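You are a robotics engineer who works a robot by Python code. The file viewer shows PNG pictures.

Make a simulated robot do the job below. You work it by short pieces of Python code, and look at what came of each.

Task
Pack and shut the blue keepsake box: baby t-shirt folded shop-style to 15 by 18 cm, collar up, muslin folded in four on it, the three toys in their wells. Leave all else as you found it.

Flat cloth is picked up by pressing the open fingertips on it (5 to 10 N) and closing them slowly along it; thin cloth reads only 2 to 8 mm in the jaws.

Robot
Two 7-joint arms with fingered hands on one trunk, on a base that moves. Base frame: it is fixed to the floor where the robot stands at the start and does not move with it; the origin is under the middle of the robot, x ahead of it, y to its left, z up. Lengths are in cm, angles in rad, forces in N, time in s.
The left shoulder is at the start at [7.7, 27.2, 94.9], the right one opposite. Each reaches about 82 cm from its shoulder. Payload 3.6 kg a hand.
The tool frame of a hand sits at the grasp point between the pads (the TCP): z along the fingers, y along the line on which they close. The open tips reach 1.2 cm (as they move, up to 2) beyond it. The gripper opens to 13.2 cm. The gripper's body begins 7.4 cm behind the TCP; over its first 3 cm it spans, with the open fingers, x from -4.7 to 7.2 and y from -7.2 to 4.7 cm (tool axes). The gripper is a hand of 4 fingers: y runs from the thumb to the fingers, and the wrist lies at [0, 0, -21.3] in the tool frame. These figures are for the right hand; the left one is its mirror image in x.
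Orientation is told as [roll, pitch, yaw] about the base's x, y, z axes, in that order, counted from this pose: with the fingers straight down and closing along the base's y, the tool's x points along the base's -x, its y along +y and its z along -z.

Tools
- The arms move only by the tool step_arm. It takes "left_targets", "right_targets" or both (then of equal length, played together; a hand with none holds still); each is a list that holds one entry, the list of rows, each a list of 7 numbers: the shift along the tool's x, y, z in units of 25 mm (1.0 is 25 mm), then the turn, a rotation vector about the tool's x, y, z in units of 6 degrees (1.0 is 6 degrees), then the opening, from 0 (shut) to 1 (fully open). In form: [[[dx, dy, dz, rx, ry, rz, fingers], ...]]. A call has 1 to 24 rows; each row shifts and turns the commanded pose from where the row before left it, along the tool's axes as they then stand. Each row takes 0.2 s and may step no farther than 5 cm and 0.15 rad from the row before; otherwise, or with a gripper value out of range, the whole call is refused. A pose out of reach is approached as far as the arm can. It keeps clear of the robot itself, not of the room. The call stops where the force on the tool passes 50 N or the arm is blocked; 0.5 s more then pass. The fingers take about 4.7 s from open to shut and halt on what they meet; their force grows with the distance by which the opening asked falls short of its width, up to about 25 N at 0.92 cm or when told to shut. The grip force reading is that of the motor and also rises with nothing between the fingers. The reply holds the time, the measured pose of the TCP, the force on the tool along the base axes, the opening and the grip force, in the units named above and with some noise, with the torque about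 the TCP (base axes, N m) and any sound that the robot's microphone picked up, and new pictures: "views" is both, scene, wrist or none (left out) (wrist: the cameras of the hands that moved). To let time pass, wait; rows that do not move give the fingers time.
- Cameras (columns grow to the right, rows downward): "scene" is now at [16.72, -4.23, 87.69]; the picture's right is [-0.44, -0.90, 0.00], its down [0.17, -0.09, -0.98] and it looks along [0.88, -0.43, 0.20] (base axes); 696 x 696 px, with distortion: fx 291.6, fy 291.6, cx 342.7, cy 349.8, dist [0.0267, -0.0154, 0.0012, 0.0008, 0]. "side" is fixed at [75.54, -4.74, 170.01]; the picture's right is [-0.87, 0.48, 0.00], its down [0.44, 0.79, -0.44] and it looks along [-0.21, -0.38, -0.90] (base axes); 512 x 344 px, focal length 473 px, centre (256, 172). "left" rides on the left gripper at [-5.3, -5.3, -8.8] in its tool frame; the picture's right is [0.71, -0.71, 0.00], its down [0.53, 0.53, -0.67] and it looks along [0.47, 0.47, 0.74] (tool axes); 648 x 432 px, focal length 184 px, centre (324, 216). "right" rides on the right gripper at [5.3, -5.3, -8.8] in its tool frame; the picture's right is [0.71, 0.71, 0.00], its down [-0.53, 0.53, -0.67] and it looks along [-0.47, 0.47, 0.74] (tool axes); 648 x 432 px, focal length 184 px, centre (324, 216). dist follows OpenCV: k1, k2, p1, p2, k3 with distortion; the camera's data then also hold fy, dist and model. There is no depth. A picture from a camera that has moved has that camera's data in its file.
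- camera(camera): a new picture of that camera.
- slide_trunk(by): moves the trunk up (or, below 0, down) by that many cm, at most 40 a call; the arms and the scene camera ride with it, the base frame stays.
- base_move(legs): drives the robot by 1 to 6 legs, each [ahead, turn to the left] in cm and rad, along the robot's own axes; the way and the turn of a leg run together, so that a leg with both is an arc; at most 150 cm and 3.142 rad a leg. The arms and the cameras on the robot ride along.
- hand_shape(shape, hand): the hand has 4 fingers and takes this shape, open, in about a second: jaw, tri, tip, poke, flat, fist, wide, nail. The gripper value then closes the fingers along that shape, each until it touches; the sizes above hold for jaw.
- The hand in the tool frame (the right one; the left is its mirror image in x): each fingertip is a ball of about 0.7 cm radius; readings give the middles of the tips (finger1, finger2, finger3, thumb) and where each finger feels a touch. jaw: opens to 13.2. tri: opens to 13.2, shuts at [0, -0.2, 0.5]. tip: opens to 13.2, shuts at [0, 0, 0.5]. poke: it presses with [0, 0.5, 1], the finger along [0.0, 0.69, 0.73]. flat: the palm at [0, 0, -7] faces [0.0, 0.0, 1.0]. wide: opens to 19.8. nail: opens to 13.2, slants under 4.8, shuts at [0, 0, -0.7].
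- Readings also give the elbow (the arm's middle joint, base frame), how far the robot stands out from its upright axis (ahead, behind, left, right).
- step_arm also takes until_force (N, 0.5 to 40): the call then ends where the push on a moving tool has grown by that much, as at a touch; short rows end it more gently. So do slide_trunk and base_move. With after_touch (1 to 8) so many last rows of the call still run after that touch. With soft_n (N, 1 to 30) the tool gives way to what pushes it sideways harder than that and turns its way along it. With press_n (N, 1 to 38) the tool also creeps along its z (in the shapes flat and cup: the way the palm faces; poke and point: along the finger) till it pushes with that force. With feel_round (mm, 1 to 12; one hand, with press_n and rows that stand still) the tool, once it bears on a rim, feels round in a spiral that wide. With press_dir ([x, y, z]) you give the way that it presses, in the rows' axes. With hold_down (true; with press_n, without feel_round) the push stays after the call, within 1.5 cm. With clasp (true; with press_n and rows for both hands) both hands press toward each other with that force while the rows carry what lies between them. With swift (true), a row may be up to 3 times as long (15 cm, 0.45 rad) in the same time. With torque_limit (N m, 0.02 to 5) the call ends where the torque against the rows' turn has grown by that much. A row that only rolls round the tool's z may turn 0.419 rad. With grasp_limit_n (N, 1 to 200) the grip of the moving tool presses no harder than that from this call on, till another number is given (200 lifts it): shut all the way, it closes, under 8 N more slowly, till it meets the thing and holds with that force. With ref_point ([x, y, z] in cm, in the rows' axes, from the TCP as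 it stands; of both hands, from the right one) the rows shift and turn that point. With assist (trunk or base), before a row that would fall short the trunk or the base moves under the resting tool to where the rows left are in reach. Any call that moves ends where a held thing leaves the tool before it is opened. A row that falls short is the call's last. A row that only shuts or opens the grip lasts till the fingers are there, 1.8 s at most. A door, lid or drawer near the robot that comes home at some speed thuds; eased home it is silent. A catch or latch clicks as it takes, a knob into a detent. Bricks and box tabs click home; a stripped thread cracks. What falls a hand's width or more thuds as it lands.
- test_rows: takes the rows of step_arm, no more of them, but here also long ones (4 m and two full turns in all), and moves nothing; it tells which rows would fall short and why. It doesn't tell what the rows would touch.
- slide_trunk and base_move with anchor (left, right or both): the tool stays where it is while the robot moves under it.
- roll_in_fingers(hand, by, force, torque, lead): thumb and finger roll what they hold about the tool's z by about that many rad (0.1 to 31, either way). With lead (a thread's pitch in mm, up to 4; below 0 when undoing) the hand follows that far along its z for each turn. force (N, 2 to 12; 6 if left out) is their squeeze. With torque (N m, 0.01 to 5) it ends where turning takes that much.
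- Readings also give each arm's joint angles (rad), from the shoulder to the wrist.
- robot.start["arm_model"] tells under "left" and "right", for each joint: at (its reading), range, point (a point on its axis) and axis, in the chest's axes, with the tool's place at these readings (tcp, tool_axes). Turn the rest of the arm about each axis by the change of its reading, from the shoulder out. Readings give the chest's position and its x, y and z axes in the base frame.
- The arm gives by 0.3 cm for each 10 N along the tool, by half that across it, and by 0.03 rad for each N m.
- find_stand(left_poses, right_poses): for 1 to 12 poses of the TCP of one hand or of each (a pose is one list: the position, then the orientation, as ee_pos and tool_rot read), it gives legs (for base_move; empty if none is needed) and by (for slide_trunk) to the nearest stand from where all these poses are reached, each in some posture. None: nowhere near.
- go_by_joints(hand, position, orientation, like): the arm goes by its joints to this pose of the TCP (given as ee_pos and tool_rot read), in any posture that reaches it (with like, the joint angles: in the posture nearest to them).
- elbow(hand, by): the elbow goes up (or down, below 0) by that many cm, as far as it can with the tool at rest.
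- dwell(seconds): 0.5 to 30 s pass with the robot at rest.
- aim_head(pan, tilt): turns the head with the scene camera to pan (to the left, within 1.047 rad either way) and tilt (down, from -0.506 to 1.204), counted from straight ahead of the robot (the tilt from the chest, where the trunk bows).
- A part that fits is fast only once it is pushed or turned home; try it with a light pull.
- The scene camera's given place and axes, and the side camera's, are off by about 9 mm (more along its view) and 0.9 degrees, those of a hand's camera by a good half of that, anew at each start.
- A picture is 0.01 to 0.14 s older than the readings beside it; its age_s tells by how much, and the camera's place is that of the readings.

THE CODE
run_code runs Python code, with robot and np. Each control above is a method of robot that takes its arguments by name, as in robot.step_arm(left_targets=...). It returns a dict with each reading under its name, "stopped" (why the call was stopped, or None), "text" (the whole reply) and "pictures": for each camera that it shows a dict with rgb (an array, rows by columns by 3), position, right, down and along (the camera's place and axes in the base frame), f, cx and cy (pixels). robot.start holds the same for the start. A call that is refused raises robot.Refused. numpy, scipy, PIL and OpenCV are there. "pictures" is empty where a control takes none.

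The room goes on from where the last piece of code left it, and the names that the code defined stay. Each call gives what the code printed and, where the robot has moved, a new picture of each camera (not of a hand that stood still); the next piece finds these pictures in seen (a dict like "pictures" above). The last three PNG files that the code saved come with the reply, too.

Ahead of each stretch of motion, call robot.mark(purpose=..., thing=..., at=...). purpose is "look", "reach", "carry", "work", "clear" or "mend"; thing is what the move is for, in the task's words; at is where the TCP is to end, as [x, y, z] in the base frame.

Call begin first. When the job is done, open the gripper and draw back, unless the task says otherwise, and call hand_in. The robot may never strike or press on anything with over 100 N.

Request:
begin()

```text
The code runs in /workdir/runs/start0.
t: 0.0
left_ee_pos: [35.35, -4.0, 102.33]
left_tool_rot: [-0.005, 0.0, 0.0]
left_wrist_force: [0.0, 0.0, 0.0]
left_moment: [0.0, 0.0, 0.0]
left_width: 13.2
left_finger_force: 0.0
left_shape: jaw
left_fingertips: [[-7.27, 0.08, 0.44], [-0.06, 7.3, 0.55], [7.36, 0.0, 0.52], [-0.04, -7.29, 0.46]]
left_joint angles: [2.574, 0.538, -1.433, 1.349, -0.752, 1.702, -0.157]
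left_elbow: [28.9, 23.69, 117.78]
right_ee_pos: [34.27, -37.54, 104.43]
right_tool_rot: [-0.007, 0.003, -0.005]
right_wrist_force: [0.0, 0.0, 0.0]
right_moment: [0.0, 0.0, 0.0]
right_width: 13.2
right_finger_force: 0.1
right_shape: jaw
right_fingertips: [[7.24, 0.01, 0.56], [0.02, 7.24, 0.45], [-7.18, 0.02, 0.5], [-0.02, -7.26, 0.45]]
right_joint angles: [2.916, 1.632, -2.005, 1.789, -0.862, 2.012, 2.307]
right_elbow: [13.9, -52.71, 111.99]
trunk travel left (down, up): [-19.6, 48.0]
robot x, y, heading: [-0.17, 0.19, -0.004]
stands out: [43.0, 25.0, 33.0, 60.0]
chest position: [4.13, 0.01, 91.86]
chest axes: [[0.9811, 0.0, -0.1935], [0.0, 1.0, 0.0001], [0.1935, -0.0001, 0.9811]]
head pan, tilt: [-0.457, -0.197]
at 0 s; pictures: scene, right, left, side
```

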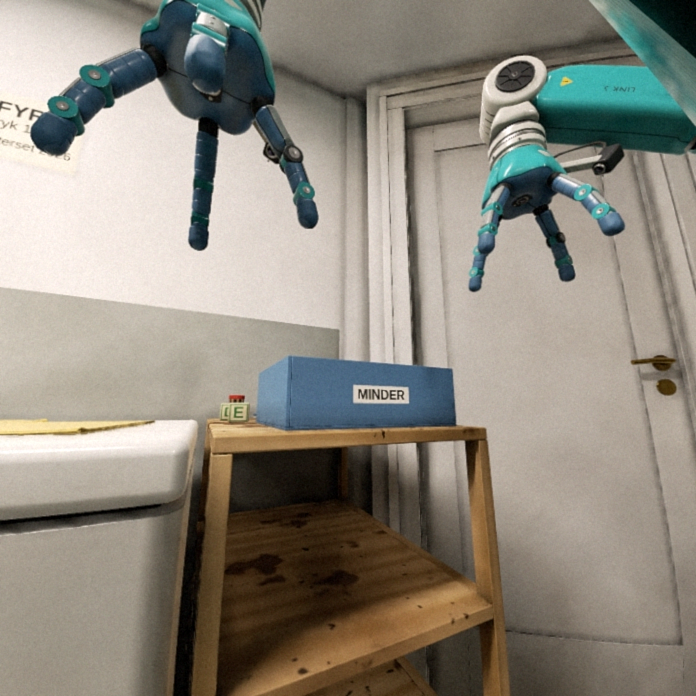

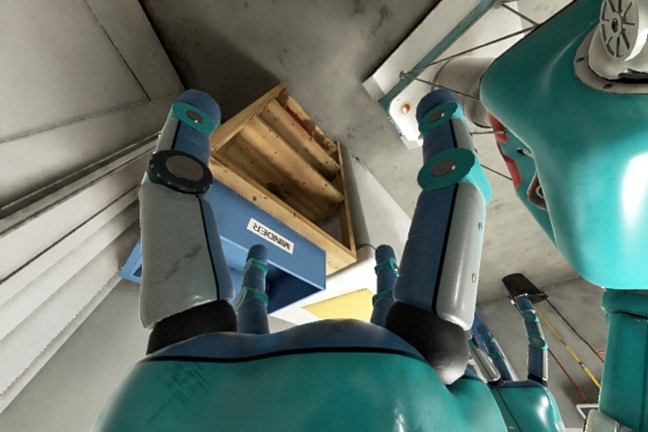

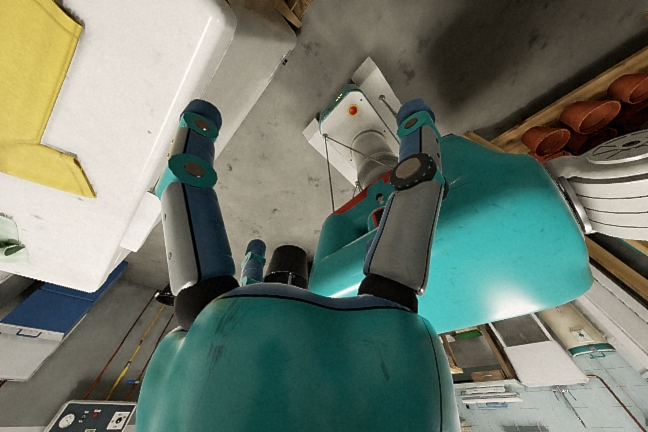

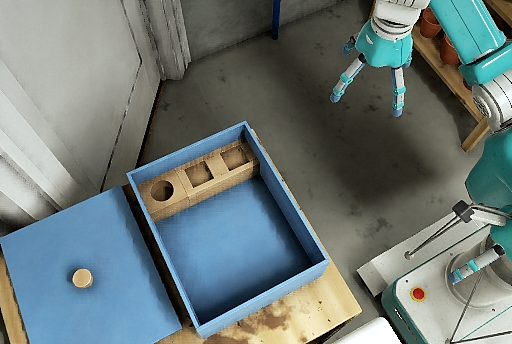

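```python
import numpy as np, json
s=robot.start
for k,v in s.items():
    if k!='pictures': print(k, ':', v)
for k,p in s['pictures'].items():
    print(k,{a:(b if a!='rgb' else b.shape) for a,b in p.items()})
print([m for m in dir(robot) if not m.startswith('_')])
```

```text
stopped : None
text : t: 0.0
left_ee_pos: [35.35, -4.0, 102.33]
left_tool_rot: [-0.005, 0.0, 0.0]
left_wrist_force: [0.0, 0.0, 0.0]
left_moment: [0.0, 0.0, 0.0]
left_width: 13.2
left_finger_force: 0.0
left_shape: jaw
left_fingertips: [[-7.27, 0.08, 0.44], [-0.06, 7.3, 0.55], [7.36, 0.0, 0.52], [-0.04, -7.29, 0.46]]
left_joint angles: [2.574, 0.538, -1.433, 1.349, -0.752, 1.702, -0.157]
left_elbow: [28.9, 23.69, 117.78]
right_ee_pos: [34.27, -37.54, 104.43]
right_tool_rot: [-0.007, 0.003, -0.005]
right_wrist_force: [0.0, 0.0, 0.0]
right_moment: [0.0, 0.0, 0.0]
right_width: 13.2
right_finger_force: 0.1
right_shape: jaw
right_fingertips: [[7.24, 0.01, 0.56], [0.02, 7.24, 0.45], [-7.18, 0.02, 0.5], [-0.02, -7.26, 0.45]]
right_joint angles: [2.916, 1.632, -2.005, 1.789, -0.862, 2.012, 2.307]
right_elbow: [13.9, -52.71, 111.99]
trunk travel left (down, up): [-19.6, 48.0]
robot x, y, heading: [-0.17, 0.19, -0.004]
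stands out: [43.0, 25.0, 33.0, 60.0]
chest position: [4.13, 0.01, 91.86]
chest axes: [[0.9811, 0.0, -0.1935], [0.0, 1.0, 0.0001], [0.1935, -0.0001, 0.9811]]
head pan, tilt: [-0.457, -0.197]
t : 0.0
left_ee_pos : [35.35, -4.0, 102.33]
left_tool_rot : [-0.005, 0.0, 0.0]
left_wrist_force : [0.0, 0.0, 0.0]
left_moment : [0.0, 0.0, 0.0]
left_width : 13.2
left_finger_force : 0.0
left_shape : jaw
left_fingertips : [[-7.27, 0.08, 0.44], [-0.06, 7.3, 0.55], [7.36, 0.0, 0.52], [-0.04, -7.29, 0.46]]
left_joint angles : [2.574, 0.538, -1.433, 1.349, -0.752, 1.702, -0.157]
left_elbow : [28.9, 23.69, 117.78]
right_ee_pos : [34.27, -37.54, 104.43]
right_tool_rot : [-0.007, 0.003, -0.005]
right_wrist_force : [0.0, 0.0, 0.0]
right_moment : [0.0, 0.0, 0.0]
right_width : 13.2
right_finger_force : 0.1
right_shape : jaw
right_fingertips : [[7.24, 0.01, 0.56], [0.02, 7.24, 0.45], [-7.18, 0.02, 0.5], [-0.02, -7.26, 0.45]]
right_joint angles : [2.916, 1.632, -2.005, 1.789, -0.862, 2.012, 2.307]
right_elbow : [13.9, -52.71, 111.99]
trunk travel left (down, up) : [-19.6, 48.0]
robot x, y, heading : [-0.17, 0.19, -0.004]
stands out : [43.0, 25.0, 33.0, 60.0]
chest position : [4.13, 0.01, 91.86]
chest axes : [[0.9811, 0.0, -0.1935], [0.0, 1.0, 0.0001], [0.1935, -0.0001, 0.9811]]
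head pan, tilt : [-0.457, -0.197]
arm_model : {'left': {'at': [2.57384, 0.53809, -1.43309, 1.34844, -0.75171, 1.70135, -0.15673], 'range': [[-1.15192, 2.96706], [-0.40143, 2.56563], [-2.56563, 2.56563], [0.03491, 2.51327], [-2.86234, 2.86234], [-2.00713, 2.00713], [-3.00197, 3.00197]], 'point': [[1.89, 21.46, 0.13], [2.97, 27.17, 3.68], [7.86, 27.01, 11.66], [19.28, 23.73, 30.21], [21.91, 15.31, 34.16], [24.35, -3.86, 37.35], [25.42, -3.89, 31.95]], 'axis': [[0.0002, -0.9554, -0.2955], [-0.8436, -0.1589, 0.513], [-0.5218, 0.0167, -0.8529], [0.853, 0.0218, -0.5214], [-0.1247, 0.9787, -0.163], [0.9692, 0.1553, 0.1911], [-0.1943, 0.0057, 0.9809]], 'slides': [False, False, False, False, False, False, False], 'tcp': [28.49, -3.98, 16.47], 'tool_axes': [[-0.9809, 0.0008, -0.1943], [0.0019, 1.0, -0.0054], [0.1943, -0.0057, -0.9809]]}, 'right': {'at': [2.91697, 1.63241, -2.00503, 1.78879, -0.86254, 2.01202, 2.30733], 'range': [[-1.15192, 2.96706], [-0.40143, 2.56563], [-2.56563, 2.56563], [0.03491, 2.51327], [-2.86234, 2.86234], [-2.00713, 2.00713], [-3.00197, 3.00197]], 'point': [[1.89, -21.45, 0.14], [2.34, -27.08, 3.93], [2.83, -35.14, 8.68], [5.73, -52.67, 21.7], [11.61, -49.25, 28.57], [22.98, -37.37, 39.21], [24.02, -37.41, 33.81]], 'axis': [[-0.0003, -0.9553, 0.2956], [0.9751, -0.0658, -0.212], [0.0521, -0.8603, 0.5071], [-0.7938, 0.2724, 0.5438], [0.5804, 0.6067, 0.5432], [-0.6545, 0.7444, -0.1322], [0.1902, -0.007, -0.9817]], 'slides': [False, False, False, False, False, False, False], 'tcp': [27.03, -37.52, 18.31], 'tool_axes': [[-0.9817, 0.0054, -0.1903], [0.0066, 1.0, -0.0059], [0.1902, -0.007, -0.9817]]}}
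scene {'position': array([16.72, -4.23, 87.69]), 'right': array([-4.412e-01, -8.974e-01,  3.000e-04]), 'down': array([ 0.1749, -0.0863, -0.9808]), 'along': array([ 0.8802, -0.4327,  0.195 ]), 'f': 291.6, 'cx': 342.7, 'cy': 349.8, 'fy': 291.6, 'dist': array([ 0.0267, -0.0154,  0.0012,  0.0008,  0.    ]), 'model': 'radial', 'age_s': 0.041, 'rgb': (696, 696, 3)}
right {'position': array([ 28.8 , -42.74, 113.2 ]), 'right': array([-0.7038,  0.7104, -0.0016]), 'down': array([0.5318, 0.5284, 0.6618]), 'along': array([ 0.471 ,  0.4649, -0.7496]), 'f': 183.9, 'cx': 324.0, 'cy': 216.0, 'age_s': 0.028, 'rgb': (432, 648, 3)}
left {'position': array([ 40.7 ,  -9.24, 111.09]), 'right': array([-0.7071, -0.7072,  0.0049]), 'down': array([-0.5255,  0.53  ,  0.6655]), 'along': array([-0.4732,  0.468 , -0.7464]), 'f': 183.9, 'cx': 324.0, 'cy': 216.0, 'age_s': 0.015, 'rgb': (432, 648, 3)}
side {'position': array([ 75.54,  -4.74, 170.01]), 'right': array([-0.8749,  0.4843,  0.    ]), 'down': array([ 0.4359,  0.7874, -0.4358]), 'along': array([-0.2111, -0.3813, -0.9   ]), 'f': 472.6, 'cx': 256.0, 'cy': 172.0, 'age_s': 0.031, 'rgb': (344, 512, 3)}
['Refused', 'start']
at 0 s; pictures: none, as the robot has not moved
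```

```python
import cv2
from PIL import Image
from scipy.spatial.transform import Rotation as Rot
np.set_printoptions(precision=2, suppress=True, linewidth=160)
def save(name,img,crop=None,scale=1):
    a=img['rgb'] if isinstance(img,dict) else img
    a=np.asarray(a)
    if crop is not None:
        x0,y0,x1,y1=crop; a=a[y0:y1,x0:x1]
    if scale!=1: a=cv2.resize(a,None,fx=scale,fy=scale,interpolation=cv2.INTER_CUBIC)
    Image.fromarray(a).save(name+'.png')
def Kd(p):
    K=np.array([[p['f'],0,p['cx']],[0,p.get('fy',p['f']),p['cy']],[0,0,1.]])
    d=np.array(p.get('dist',np.zeros(5)),float)
    return K,d
def ray(p,u,v):
    K,d=Kd(p)
    x,y=cv2.undistortPoints(np.array([[[u,v]]],float),K,d)[0,0]
    r=x*np.array(p['right'])+y*np.array(p['down'])+np.array(p['along'])
    return np.array(p['position'],float),r/np.linalg.norm(r)
def onz(p,u,v,z):
    o,r=ray(p,u,v); return o+r*(z-o[2])/r[2]
def proj(p,P):
    P=np.atleast_2d(np.array(P,float))-np.array(p['position'])
    C=np.stack([P@np.array(p['right']),P@np.array(p['down']),P@np.array(p['along'])],1)
    K,d=Kd(p)
    uv,_=cv2.projectPoints(C.reshape(-1,1,3),np.zeros(3),np.zeros(3),K,d)
    return uv.reshape(-1,2)
def tri(obs):
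    A=np.zeros((3,3));b=np.zeros(3);rs=[]
    for p,u,v in obs:
        o,r=ray(p,u,v);M=np.eye(3)-np.outer(r,r);A+=M;b+=M@o;rs.append((o,M))
    X=np.linalg.solve(A,b)
    return X,[round(float(np.linalg.norm(M@(X-o))),2) for o,M in rs]
P0=robot.start['pictures']
save('a',P0['side'],None,2.5)
save('b',P0['scene'],(0,320,520,520),2.5)
print(tri([(P0['scene'],290,356),(P0['side'],328,261)]))
print(tri([(P0['scene'],452,369),(P0['side'],246,122)]))
print(tri([(P0['scene'],208,424),(P0['side'],361,309)]))
```

```text
(array([ 55.8 , -16.11,  94.99]), [0.82, 0.82])
(array([ 55.11, -45.9 ,  95.01]), [0.66, 0.66])
(array([52.78, -7.02, 86.07]), [1.44, 1.44])
at 0 s; pictures: a.png, b.png
```

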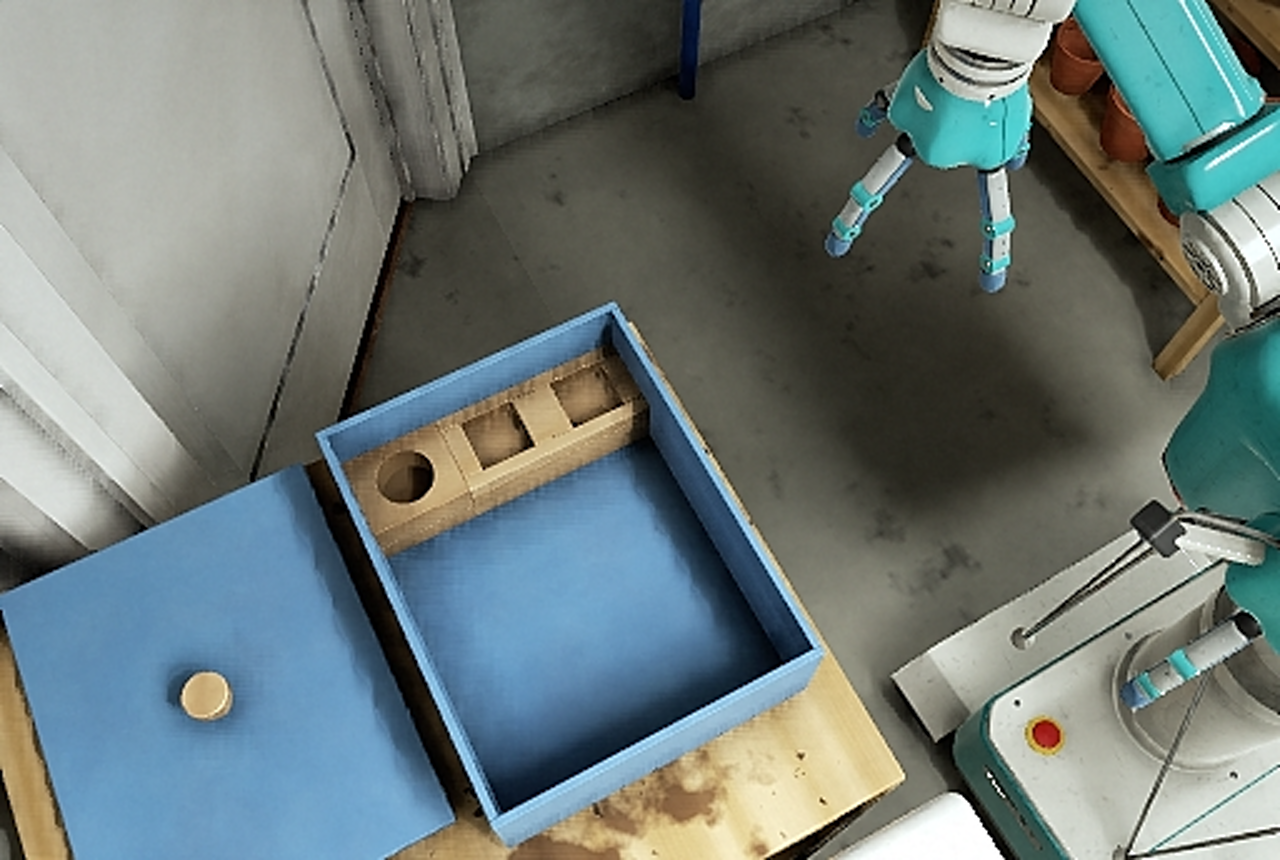

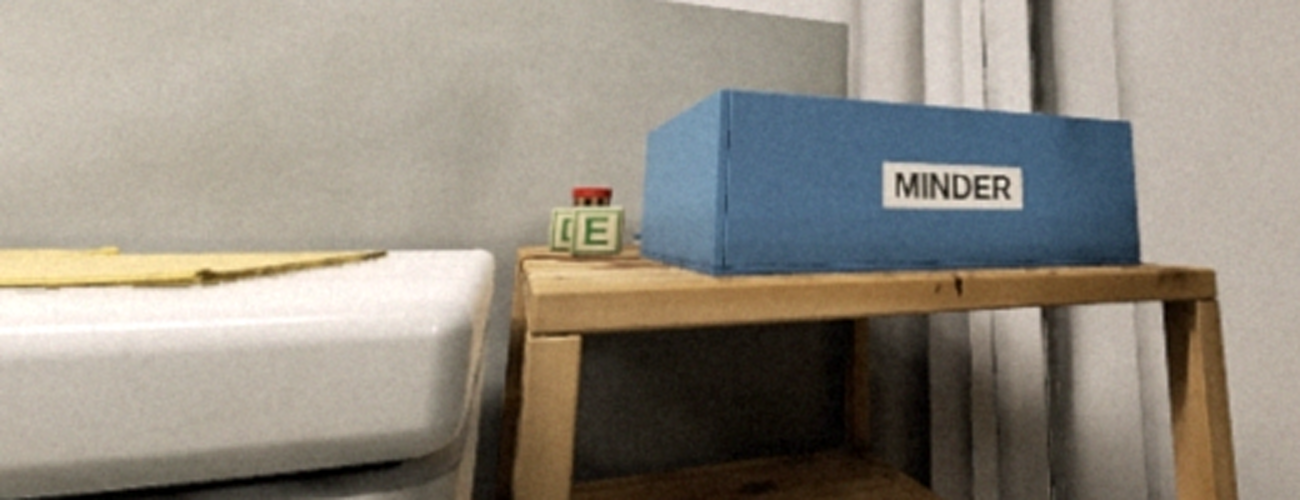

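```python
robot.mark(purpose="look", thing="the work tops with shirt, muslin, toys and box", at=[35,-4,140])
r=robot.slide_trunk(by=38)
print(r['text'])
r=robot.aim_head(pan=0.15,tilt=0.55)
print(r['text'])
S1=r['pictures']['scene']
print({a:b for a,b in S1.items() if a!='rgb'})
```

```text
t: 5.1
left_ee_pos: [35.35, -4.0, 140.22]
left_tool_rot: [-0.005, 0.002, -0.002]
left_wrist_force: [0.0, 0.0, -0.2]
left_moment: [0.01, 0.0, -0.01]
left_width: 13.2
left_finger_force: 0.0
left_shape: jaw
left_fingertips: [[-7.27, 0.08, 0.44], [-0.06, 7.3, 0.55], [7.36, 0.0, 0.52], [-0.04, -7.29, 0.46]]
left_joint angles: [2.192, 0.41, -1.159, 1.201, -1.005, 1.873, -0.161]
left_elbow: [28.5, 22.39, 151.5]
right_ee_pos: [34.32, -37.52, 142.31]
right_tool_rot: [-0.005, 0.007, -0.005]
right_wrist_force: [-0.1, 0.0, -0.2]
right_moment: [0.0, -0.02, 0.01]
right_width: 13.2
right_finger_force: 0.1
right_shape: jaw
right_fingertips: [[7.24, 0.01, 0.56], [0.02, 7.24, 0.45], [-7.18, 0.02, 0.5], [-0.02, -7.26, 0.45]]
right_joint angles: [2.334, 1.529, -1.641, 1.674, -0.929, 2.011, 2.265]
right_elbow: [13.19, -51.8, 150.1]
trunk travel left (down, up): [-57.6, 10.0]
robot x, y, heading: [-0.17, 0.19, -0.004]
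stands out: [43.0, 25.0, 34.0, 59.0]
chest position: [0.17, -0.02, 129.8]
chest axes: [[1.0, 0.0, -0.0033], [0.0, 1.0, 0.0001], [0.0033, -0.0001, 1.0]]
head pan, tilt: [-0.457, -0.197]
t: 6.6
left_ee_pos: [35.35, -3.96, 140.31]
left_tool_rot: [-0.005, 0.002, -0.002]
left_wrist_force: [-0.1, 0.0, -0.1]
left_moment: [0.01, -0.01, -0.01]
left_width: 13.2
left_finger_force: 0.1
left_shape: jaw
left_fingertips: [[-7.27, 0.08, 0.44], [-0.06, 7.3, 0.55], [7.36, 0.0, 0.52], [-0.04, -7.29, 0.46]]
left_joint angles: [2.194, 0.41, -1.159, 1.199, -1.005, 1.873, -0.164]
left_elbow: [28.5, 22.39, 151.5]
right_ee_pos: [34.28, -37.48, 142.38]
right_tool_rot: [-0.007, 0.007, -0.005]
right_wrist_force: [-0.1, 0.0, 0.0]
right_moment: [0.0, -0.02, 0.0]
right_width: 13.2
right_finger_force: 0.0
right_shape: jaw
right_fingertips: [[7.24, 0.01, 0.56], [0.02, 7.24, 0.45], [-7.18, 0.02, 0.5], [-0.02, -7.26, 0.45]]
right_joint angles: [2.335, 1.529, -1.641, 1.672, -0.929, 2.012, 2.265]
right_elbow: [13.2, -51.7, 150.21]
trunk travel left (down, up): [-57.6, 10.0]
robot x, y, heading: [-0.17, 0.19, -0.004]
stands out: [43.0, 25.0, 34.0, 59.0]
chest position: [0.16, -0.01, 129.8]
chest axes: [[1.0, 0.0, -0.0032], [0.0, 1.0, 0.0001], [0.0032, -0.0001, 1.0]]
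head pan, tilt: [0.152, 0.55]
{'position': array([ 17.55,   1.51, 119.04]), 'right': array([ 0.15, -0.99, -0.  ]), 'down': array([-0.52, -0.08, -0.85]), 'along': array([ 0.84,  0.13, -0.52]), 'f': 291.6, 'cx': 342.7, 'cy': 349.8, 'fy': 291.6, 'dist': array([ 0.03, -0.02,  0.  ,  0.  ,  0.  ]), 'model': 'radial', 'age_s': 0.046}
at 7 s; pictures: scene, right, left, side
```

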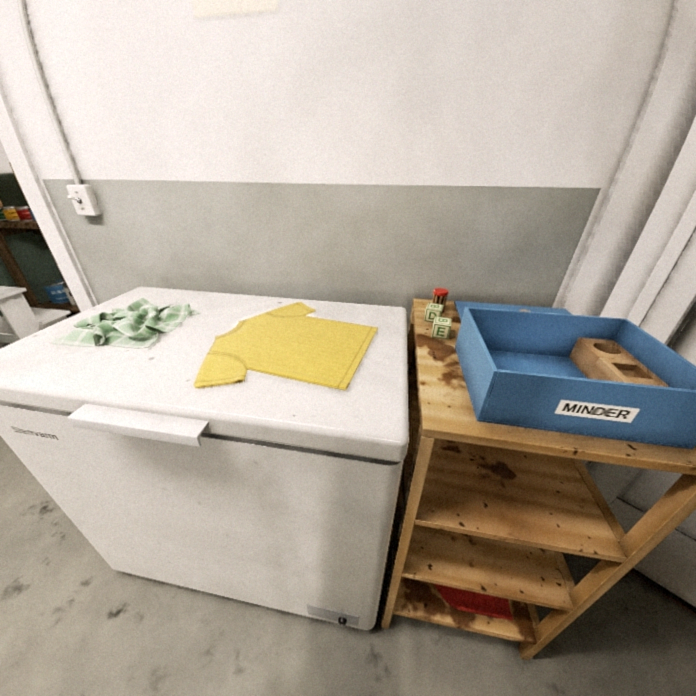

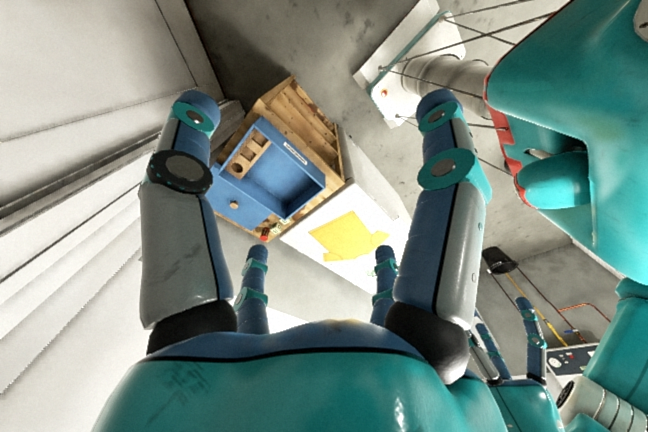

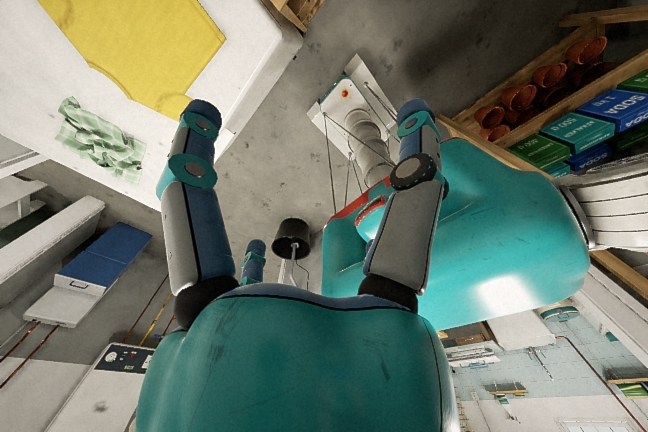

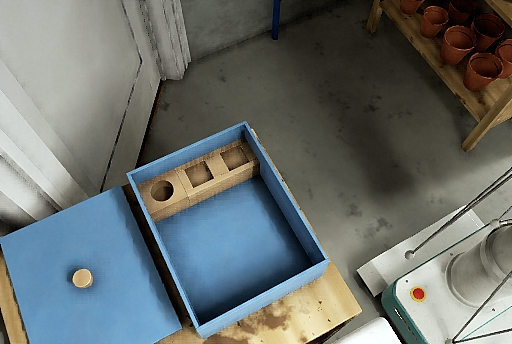

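```python
P1=dict(seen)
save('a',P1['scene'],(30,270,400,420),4)
save('b',P1['left'],(0,0,260,220),4)
save('c',P1['scene'],(400,270,696,470),4)
```

```text
at 7 s; pictures: a.png, b.png, c.png
```

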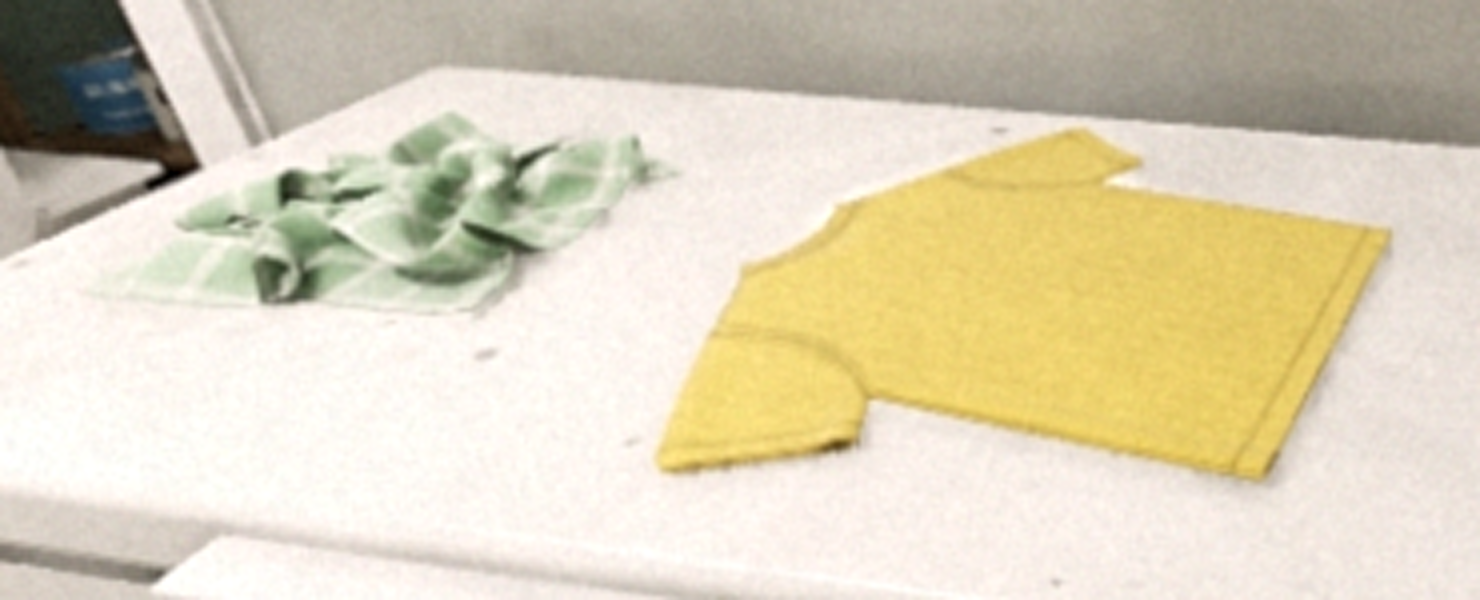

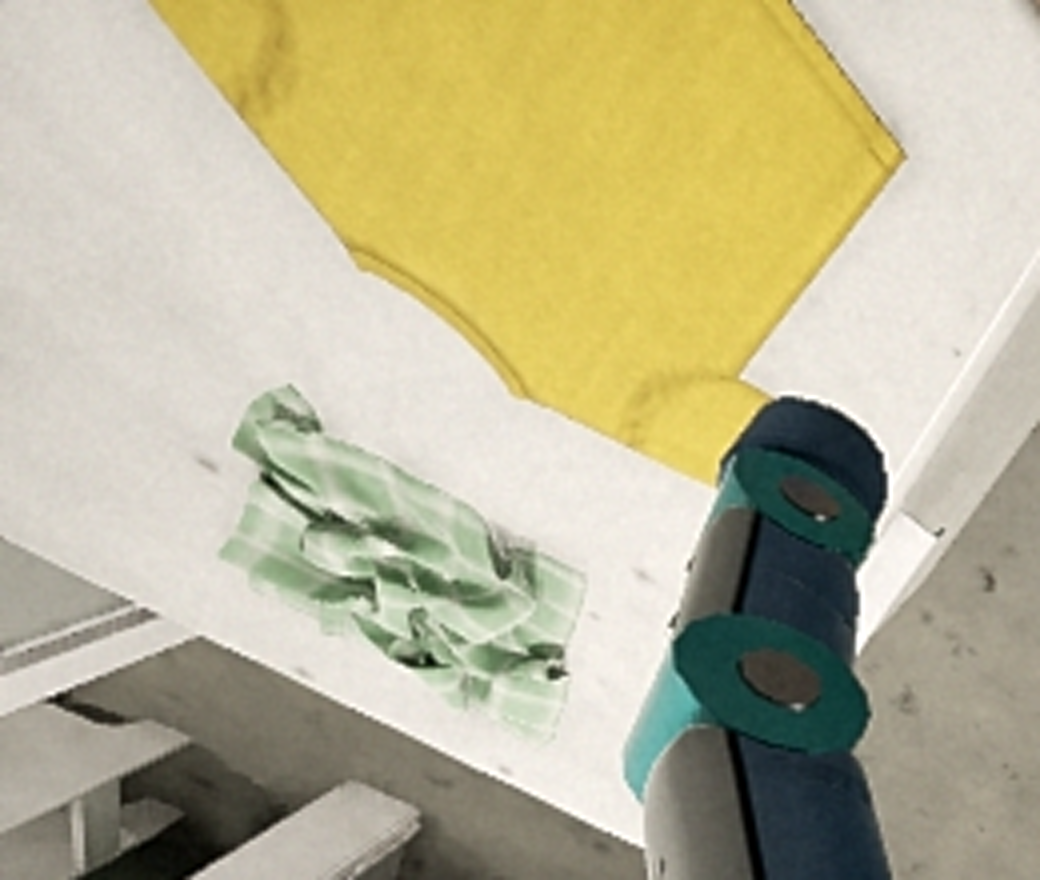

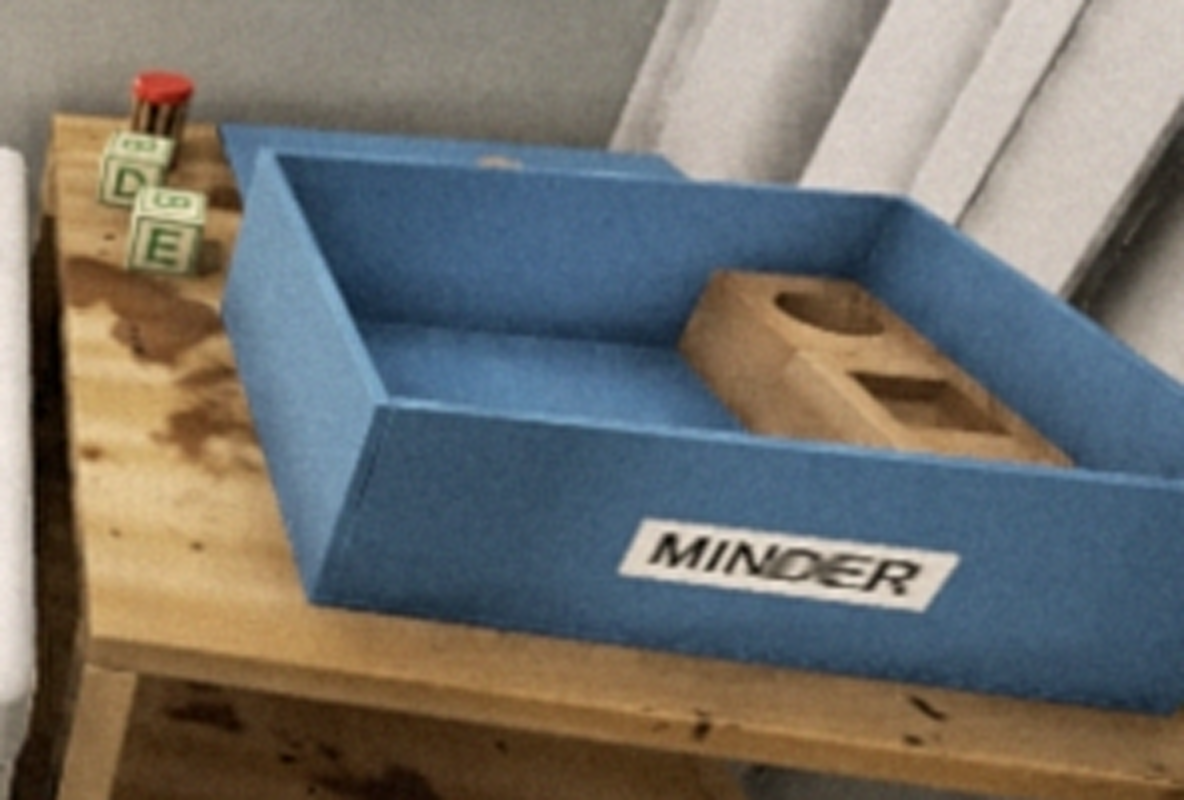

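```python
def c(x,y,crop=(0,0),s=4): return (crop[0]+(x+.5)/s-.5, crop[1]+(y+.5)/s-.5)
sc=P1['scene'];lf=P1['left']
for n,a,b in [('hemnear',(1268,480),(905,155)),('armpit',(868,398),(740,376)),('colnear',(742,270),(525,397)),('colfar',(838,207),(358,265)),('musl',(480,313),(587,572))]:
    print(n,tri([(sc,*c(*a,(30,270))),(lf,*c(*b))]))
print('hemnear',tri([(sc,*c(1268,480,(30,270))),(P0['left'],84,27)]))
def ortho(p,z,xr,yr,s=10,grid=5,interp=cv2.INTER_CUBIC):
    # picture up = +x, picture left = +y
    xs=np.arange(xr[1],xr[0],-1/s); ys=np.arange(yr[1],yr[0],-1/s)
    X,Y=np.meshgrid(xs,ys,indexing='ij')
    Pw=np.stack([X.ravel(),Y.ravel(),np.full(X.size,z)],1)-np.array(p['position'])
    C=np.stack([Pw@np.array(p['right']),Pw@np.array(p['down']),Pw@np.array(p['along'])],1)
    K,d=Kd(p)
    zc=np.where(C[:,2]>1e-3,C[:,2],np.nan)
    x=C[:,0]/zc;y=C[:,1]/zc;r2=x*x+y*y
    rad=1+d[0]*r2+d[1]*r2**2+d[4]*r2**3
    xd=x*rad+2*d[2]*x*y+d[3]*(r2+2*x*x); yd=y*rad+d[2]*(r2+2*y*y)+2*d[3]*x*y
    u=K[0,0]*xd+K[0,2];v=K[1,1]*yd+K[1,2]
    bad=~np.isfinite(u)|(r2>6)
    u[bad]=-10;v[bad]=-10
    im=cv2.remap(np.ascontiguousarray(p['rgb']),u.reshape(X.shape).astype(np.float32),v.reshape(X.shape).astype(np.float32),interp)
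    if grid:
        ov=im.copy()
        for gx in np.arange(np.ceil(xr[0]/grid)*grid,xr[1],grid):
            i=int(round((xr[1]-gx)*s)); cv2.line(ov,(0,i),(im.shape[1],i),(255,0,0),1)
        for gy in np.arange(np.ceil(yr[0]/grid)*grid,yr[1],grid):
            j=int(round((yr[1]-gy)*s)); cv2.line(ov,(j,0),(j,im.shape[0]),(255,0,0),1)
        im=cv2.addWeighted(im,0.75,ov,0.25,0)
        for gx in np.arange(np.ceil(xr[0]/grid)*grid,xr[1],grid):
            i=int(round((xr[1]-gx)*s)); cv2.putText(im,'%g'%gx,(2,i-2),0,0.4,(200,0,0),1)
        for gy in np.arange(np.ceil(yr[0]/grid)*grid,yr[1],grid):
            j=int(round((yr[1]-gy)*s)); cv2.putText(im,'%g'%gy,(j+2,12),0,0.4,(200,0,0),1)
    return im
save('a',ortho(sc,85,(40,125),(-55,105),8))
save('b',ortho(lf,85,(40,125),(-55,105),8))
save('c',ortho(P1['right'],85,(40,125),(-55,105),8))
```

```text
hemnear (array([60.03,  6.82, 83.78]), [0.45, 0.45])
armpit (array([63.1 , 27.38, 83.99]), [1.04, 1.04])
colnear (array([73.76, 39.92, 84.54]), [1.13, 1.13])
colfar (array([83.84, 38.94, 83.97]), [0.98, 0.98])
musl (array([67.11, 51.8 , 84.47]), [1.17, 1.17])
hemnear (array([59.7 ,  7.05, 83.9 ]), [0.29, 0.29])
at 7 s; pictures: a.png, b.png, c.png
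```

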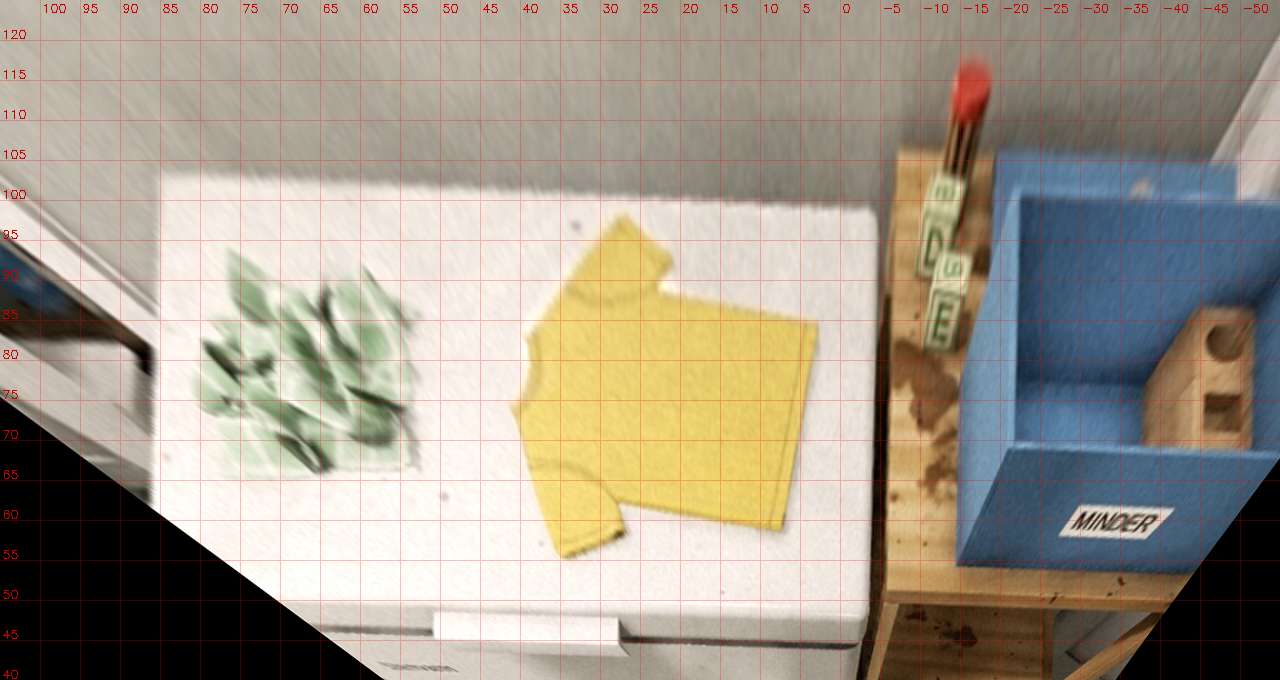

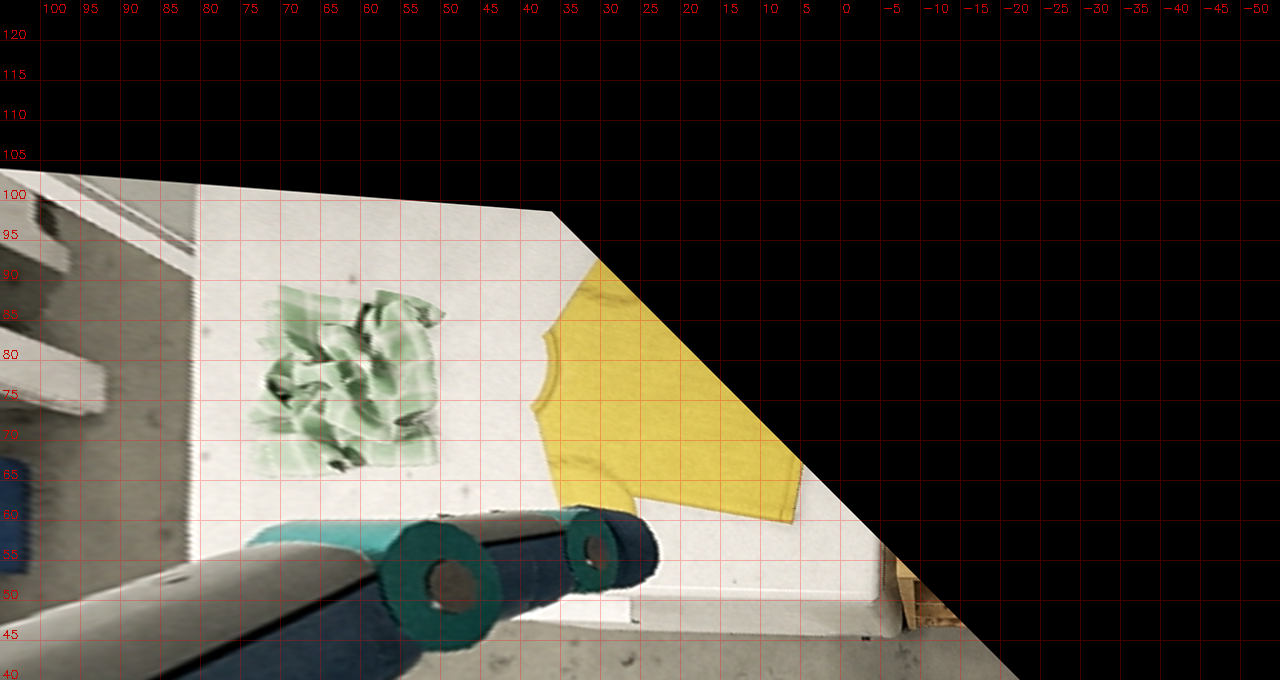

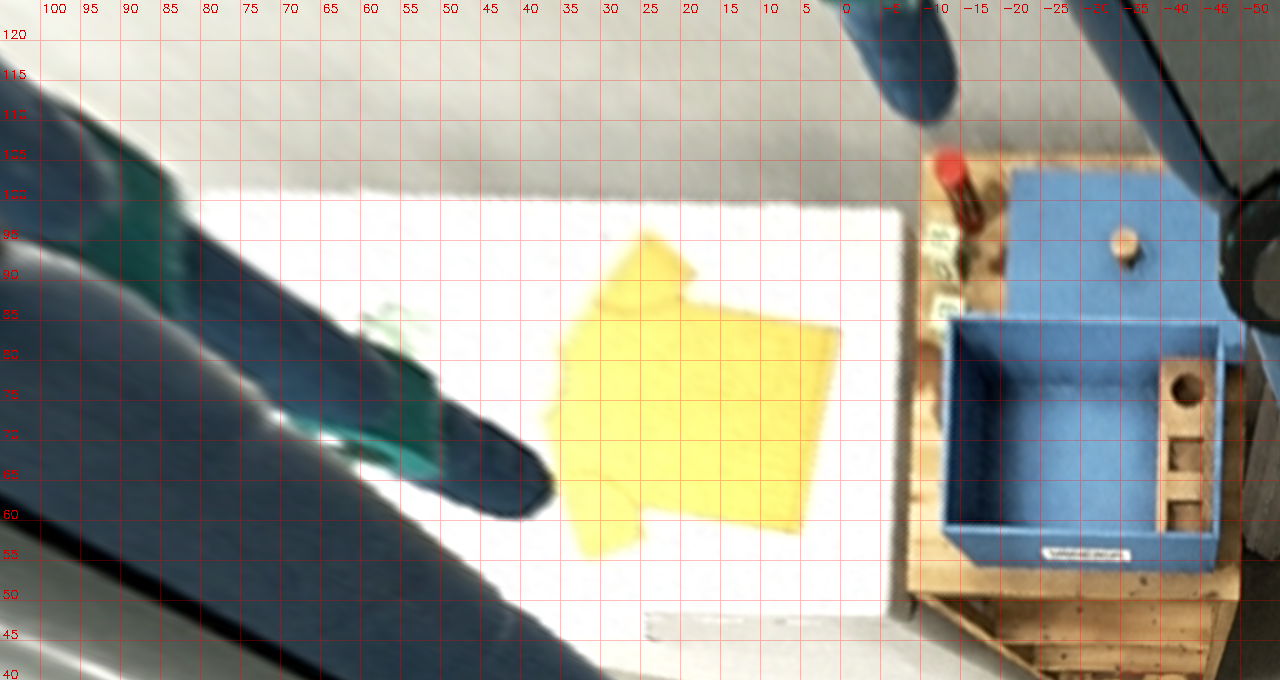

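```python
sd=P1['side']
for z in (0,5,10,20,30): print(z,onz(sd,357,270,z),onz(sd,382,300,z),onz(sd,418,295,z))
save('a',ortho(sd,5,(-30,50),(-50,30),10))
save('b',ortho(P1['left'],5,(-40,50),(-45,45),10))
for name,L,R in [('near',[[58,31,85,0,0,0]],[[62,9,85,0,0,0]]),('far',[[94,26,85,0,0,0]],[[83,6,85,0,0,0]]),('far tilt',[[94,26,85,0,-0.6,0]],[[83,6,85,0,-0.6,0]]),('rattle',None,[[99,-14,90,0,0,0]]),('rattle tilt',None,[[99,-14,90,0,-0.7,0]]),('lid',None,[[91,-34,88,0,0,0]])]:
    kw={}
    if L: kw['left_poses']=L
    if R: kw['right_poses']=R
    try: print(name,robot.find_stand(**kw)['text'])
    except Exception as e: print(name,e)
```

```text
0 [ 22.72 -24.4    0.  ] [ 21.05 -11.24   0.  ] [ 8.85 -6.48  0.  ]
5 [ 24.27 -23.82   5.  ] [ 22.65 -11.05   5.  ] [10.81 -6.43  5.  ]
10 [ 25.83 -23.24  10.  ] [ 24.25 -10.86  10.  ] [12.77 -6.38 10.  ]
20 [ 28.94 -22.09  20.  ] [ 27.46 -10.47  20.  ] [16.69 -6.27 20.  ]
30 [ 32.04 -20.93  30.  ] [ 30.66 -10.09  30.  ] [20.62 -6.17 30.  ]
near legs: [[0.0, 0.785], [21.21, 0.0], [0.0, -0.785]]
by: -20.0
far legs: None
by: None
far tilt legs: None
by: None
rattle legs: [[0.0, -0.588], [27.04, 0.0], [0.0, 2.159]]
by: -20.0
rattle tilt legs: [[15.0, 0.0], [0.0, 1.047]]
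by: -10.0
lid legs: [[0.0, -0.983], [27.04, 0.0], [0.0, 2.03]]
by: -20.0
at 7 s; pictures: scene, side, a.png, b.png
```

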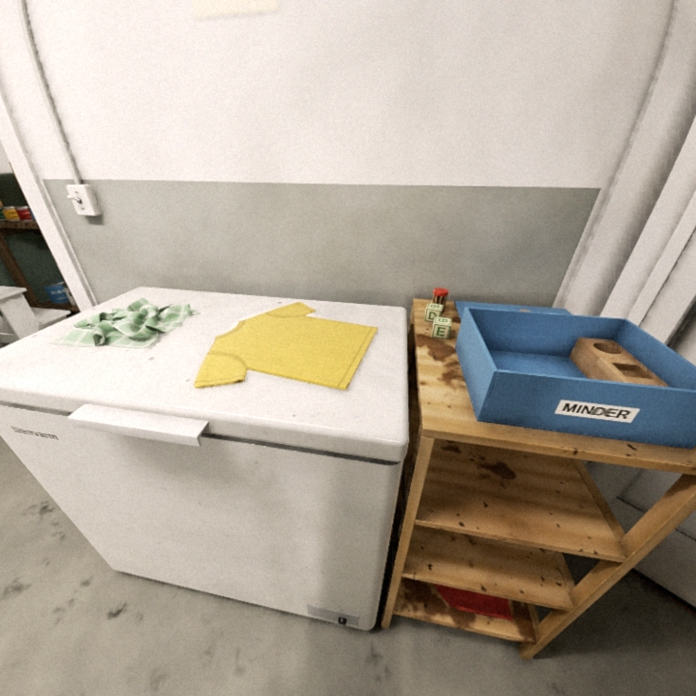

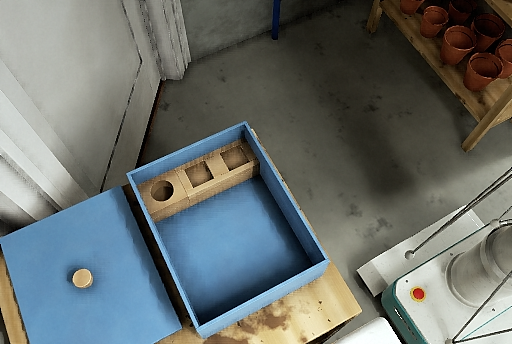

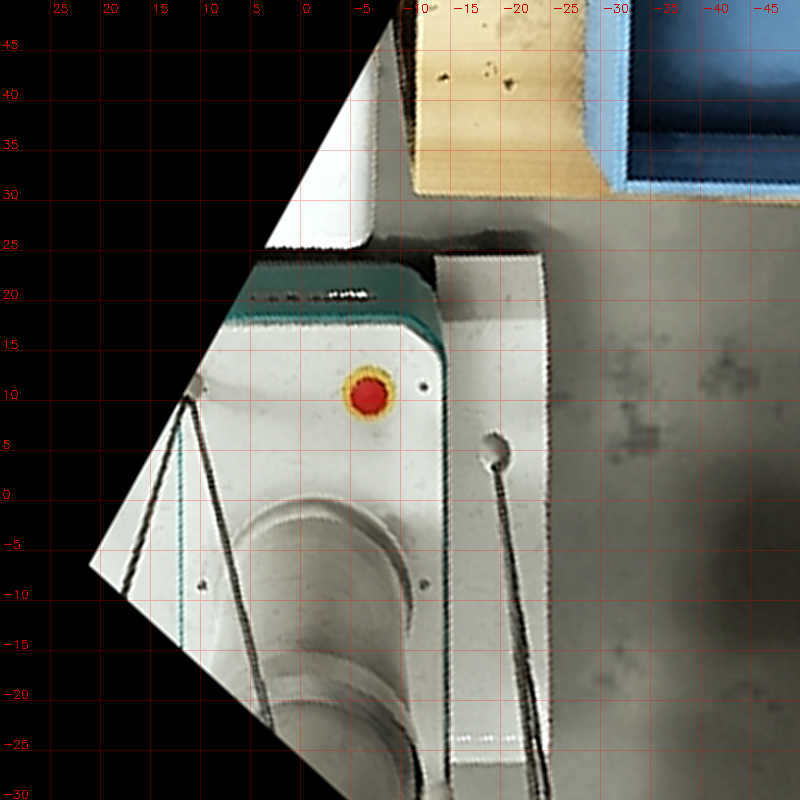

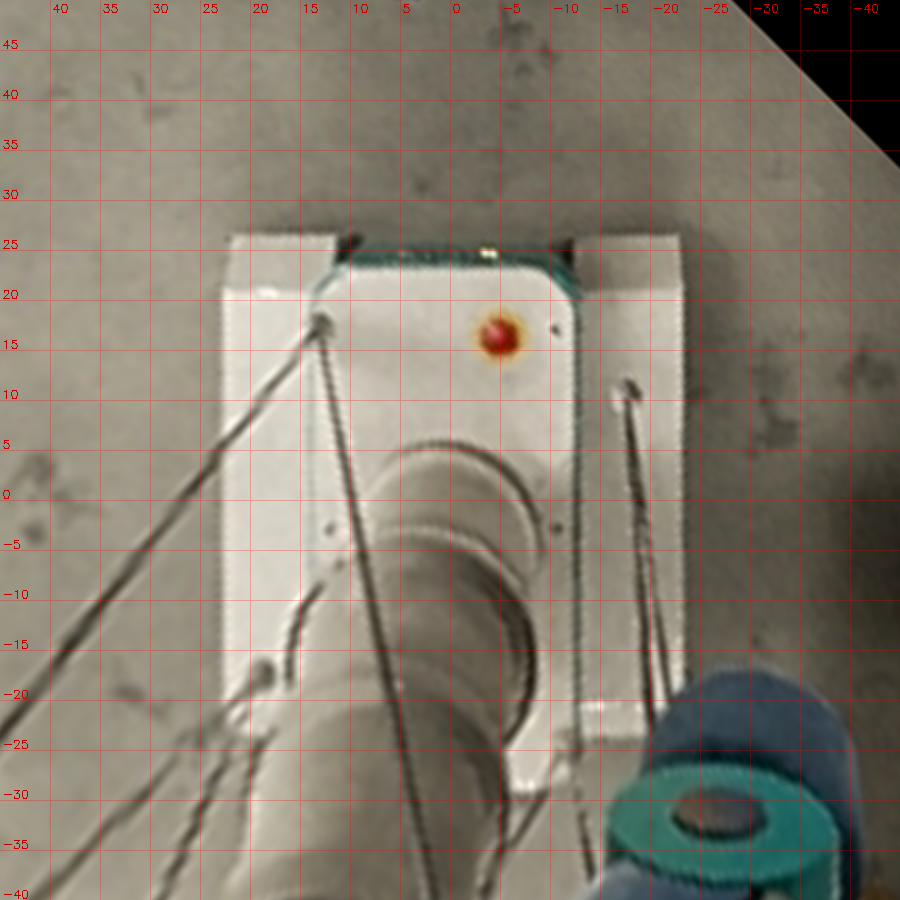

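```python
AM=robot.start['arm_model']
R0=np.diag([-1.,1.,-1.])
def rpy2R(rpy): return Rot.from_euler('xyz',rpy).as_matrix()@R0
def R2rpy(R): return Rot.from_matrix(R@R0.T).as_euler('xyz')
def fk(h,q,full=False):
    m=AM[h]; T=np.eye(4); pts=[];axs=[]
    for i in range(7):
        a=np.array(m['axis'][i]);a=a/np.linalg.norm(a);p=np.array(m['point'][i])
        pts.append(T[:3,:3]@p+T[:3,3]);axs.append(T[:3,:3]@a)
        Ri=Rot.from_rotvec(a*(q[i]-m['at'][i])).as_matrix()
        Ti=np.eye(4);Ti[:3,:3]=Ri;Ti[:3,3]=p-Ri@p
        T=T@Ti
    pos=T[:3,:3]@np.array(m['tcp'])+T[:3,3]
    R=T[:3,:3]@np.array(m['tool_axes']).T
    return (pos,R,np.array(pts),np.array(axs)) if full else (pos,R)
last=r
def chest(r): return np.array(r['chest position']),np.array(r['chest axes']).T
for h in ('left','right'):
    cp,cR=chest(r); p,R=fk(h,r[h+'_joint angles'])
    print(cp+cR@p, r[h+'_ee_pos'], R2rpy(cR@R))
from scipy.optimize import least_squares
def ik(h,p,R,q0):
    rg=np.array(AM[h]['range'])
    def f(q):
        pp,RR=fk(h,q)
        return np.r_[pp-p,30*Rot.from_matrix(RR@R.T).as_rotvec(),0.02*(q-q0)]
    s=least_squares(f,np.clip(q0,rg[:,0]+.03,rg[:,1]-.03),bounds=(rg[:,0]+.02,rg[:,1]-.02))
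    return s.x,np.linalg.norm(s.fun[:6])
for cz in (105,112,120,125,130):
  out=[]
  for dy in (-20,-10,0,10):
    q=np.array([1.5,0.5,-1.0,1.0,-1.0,1.5,0.]);best=None
    for x in np.arange(40,75,1.):
        q,e=ik('left',np.array([x,27+dy,85.5-cz]),R0,q)
        if e<0.1: best=x
    out.append(best)
  print(cz,out)
for x in (76,79,82,85,88):
    t=robot.find_stand(left_poses=[[x,35,85.5,0,0,0]],right_poses=[[x,5,85.5,0,0,0]])
    print(x,t['legs'],t['by'])
```

```text
[ 35.21  -3.99 140.44] [35.35, -3.96, 140.31] [-0.01  0.   -0.  ]
[ 34.18 -37.52 142.51] [34.28, -37.48, 142.38] [-0.01  0.01 -0.  ]
105 [np.float64(60.0), np.float64(63.0), np.float64(64.0), np.float64(63.0)]
112 [np.float64(60.0), np.float64(62.0), np.float64(63.0), np.float64(63.0)]
120 [np.float64(58.0), np.float64(61.0), np.float64(62.0), np.float64(61.0)]
125 [np.float64(56.0), np.float64(59.0), np.float64(60.0), np.float64(60.0)]
130 [np.float64(54.0), np.float64(57.0), np.float64(58.0), np.float64(58.0)]
76 [[0.0, 0.927], [37.5, 0.0], [0.0, -0.927]] -30.0
79 [[0.0, 0.927], [37.5, 0.0], [0.0, -0.927]] -40.0
82 None None
85 None None
88 None None
at 7 s; pictures: scene, side
```

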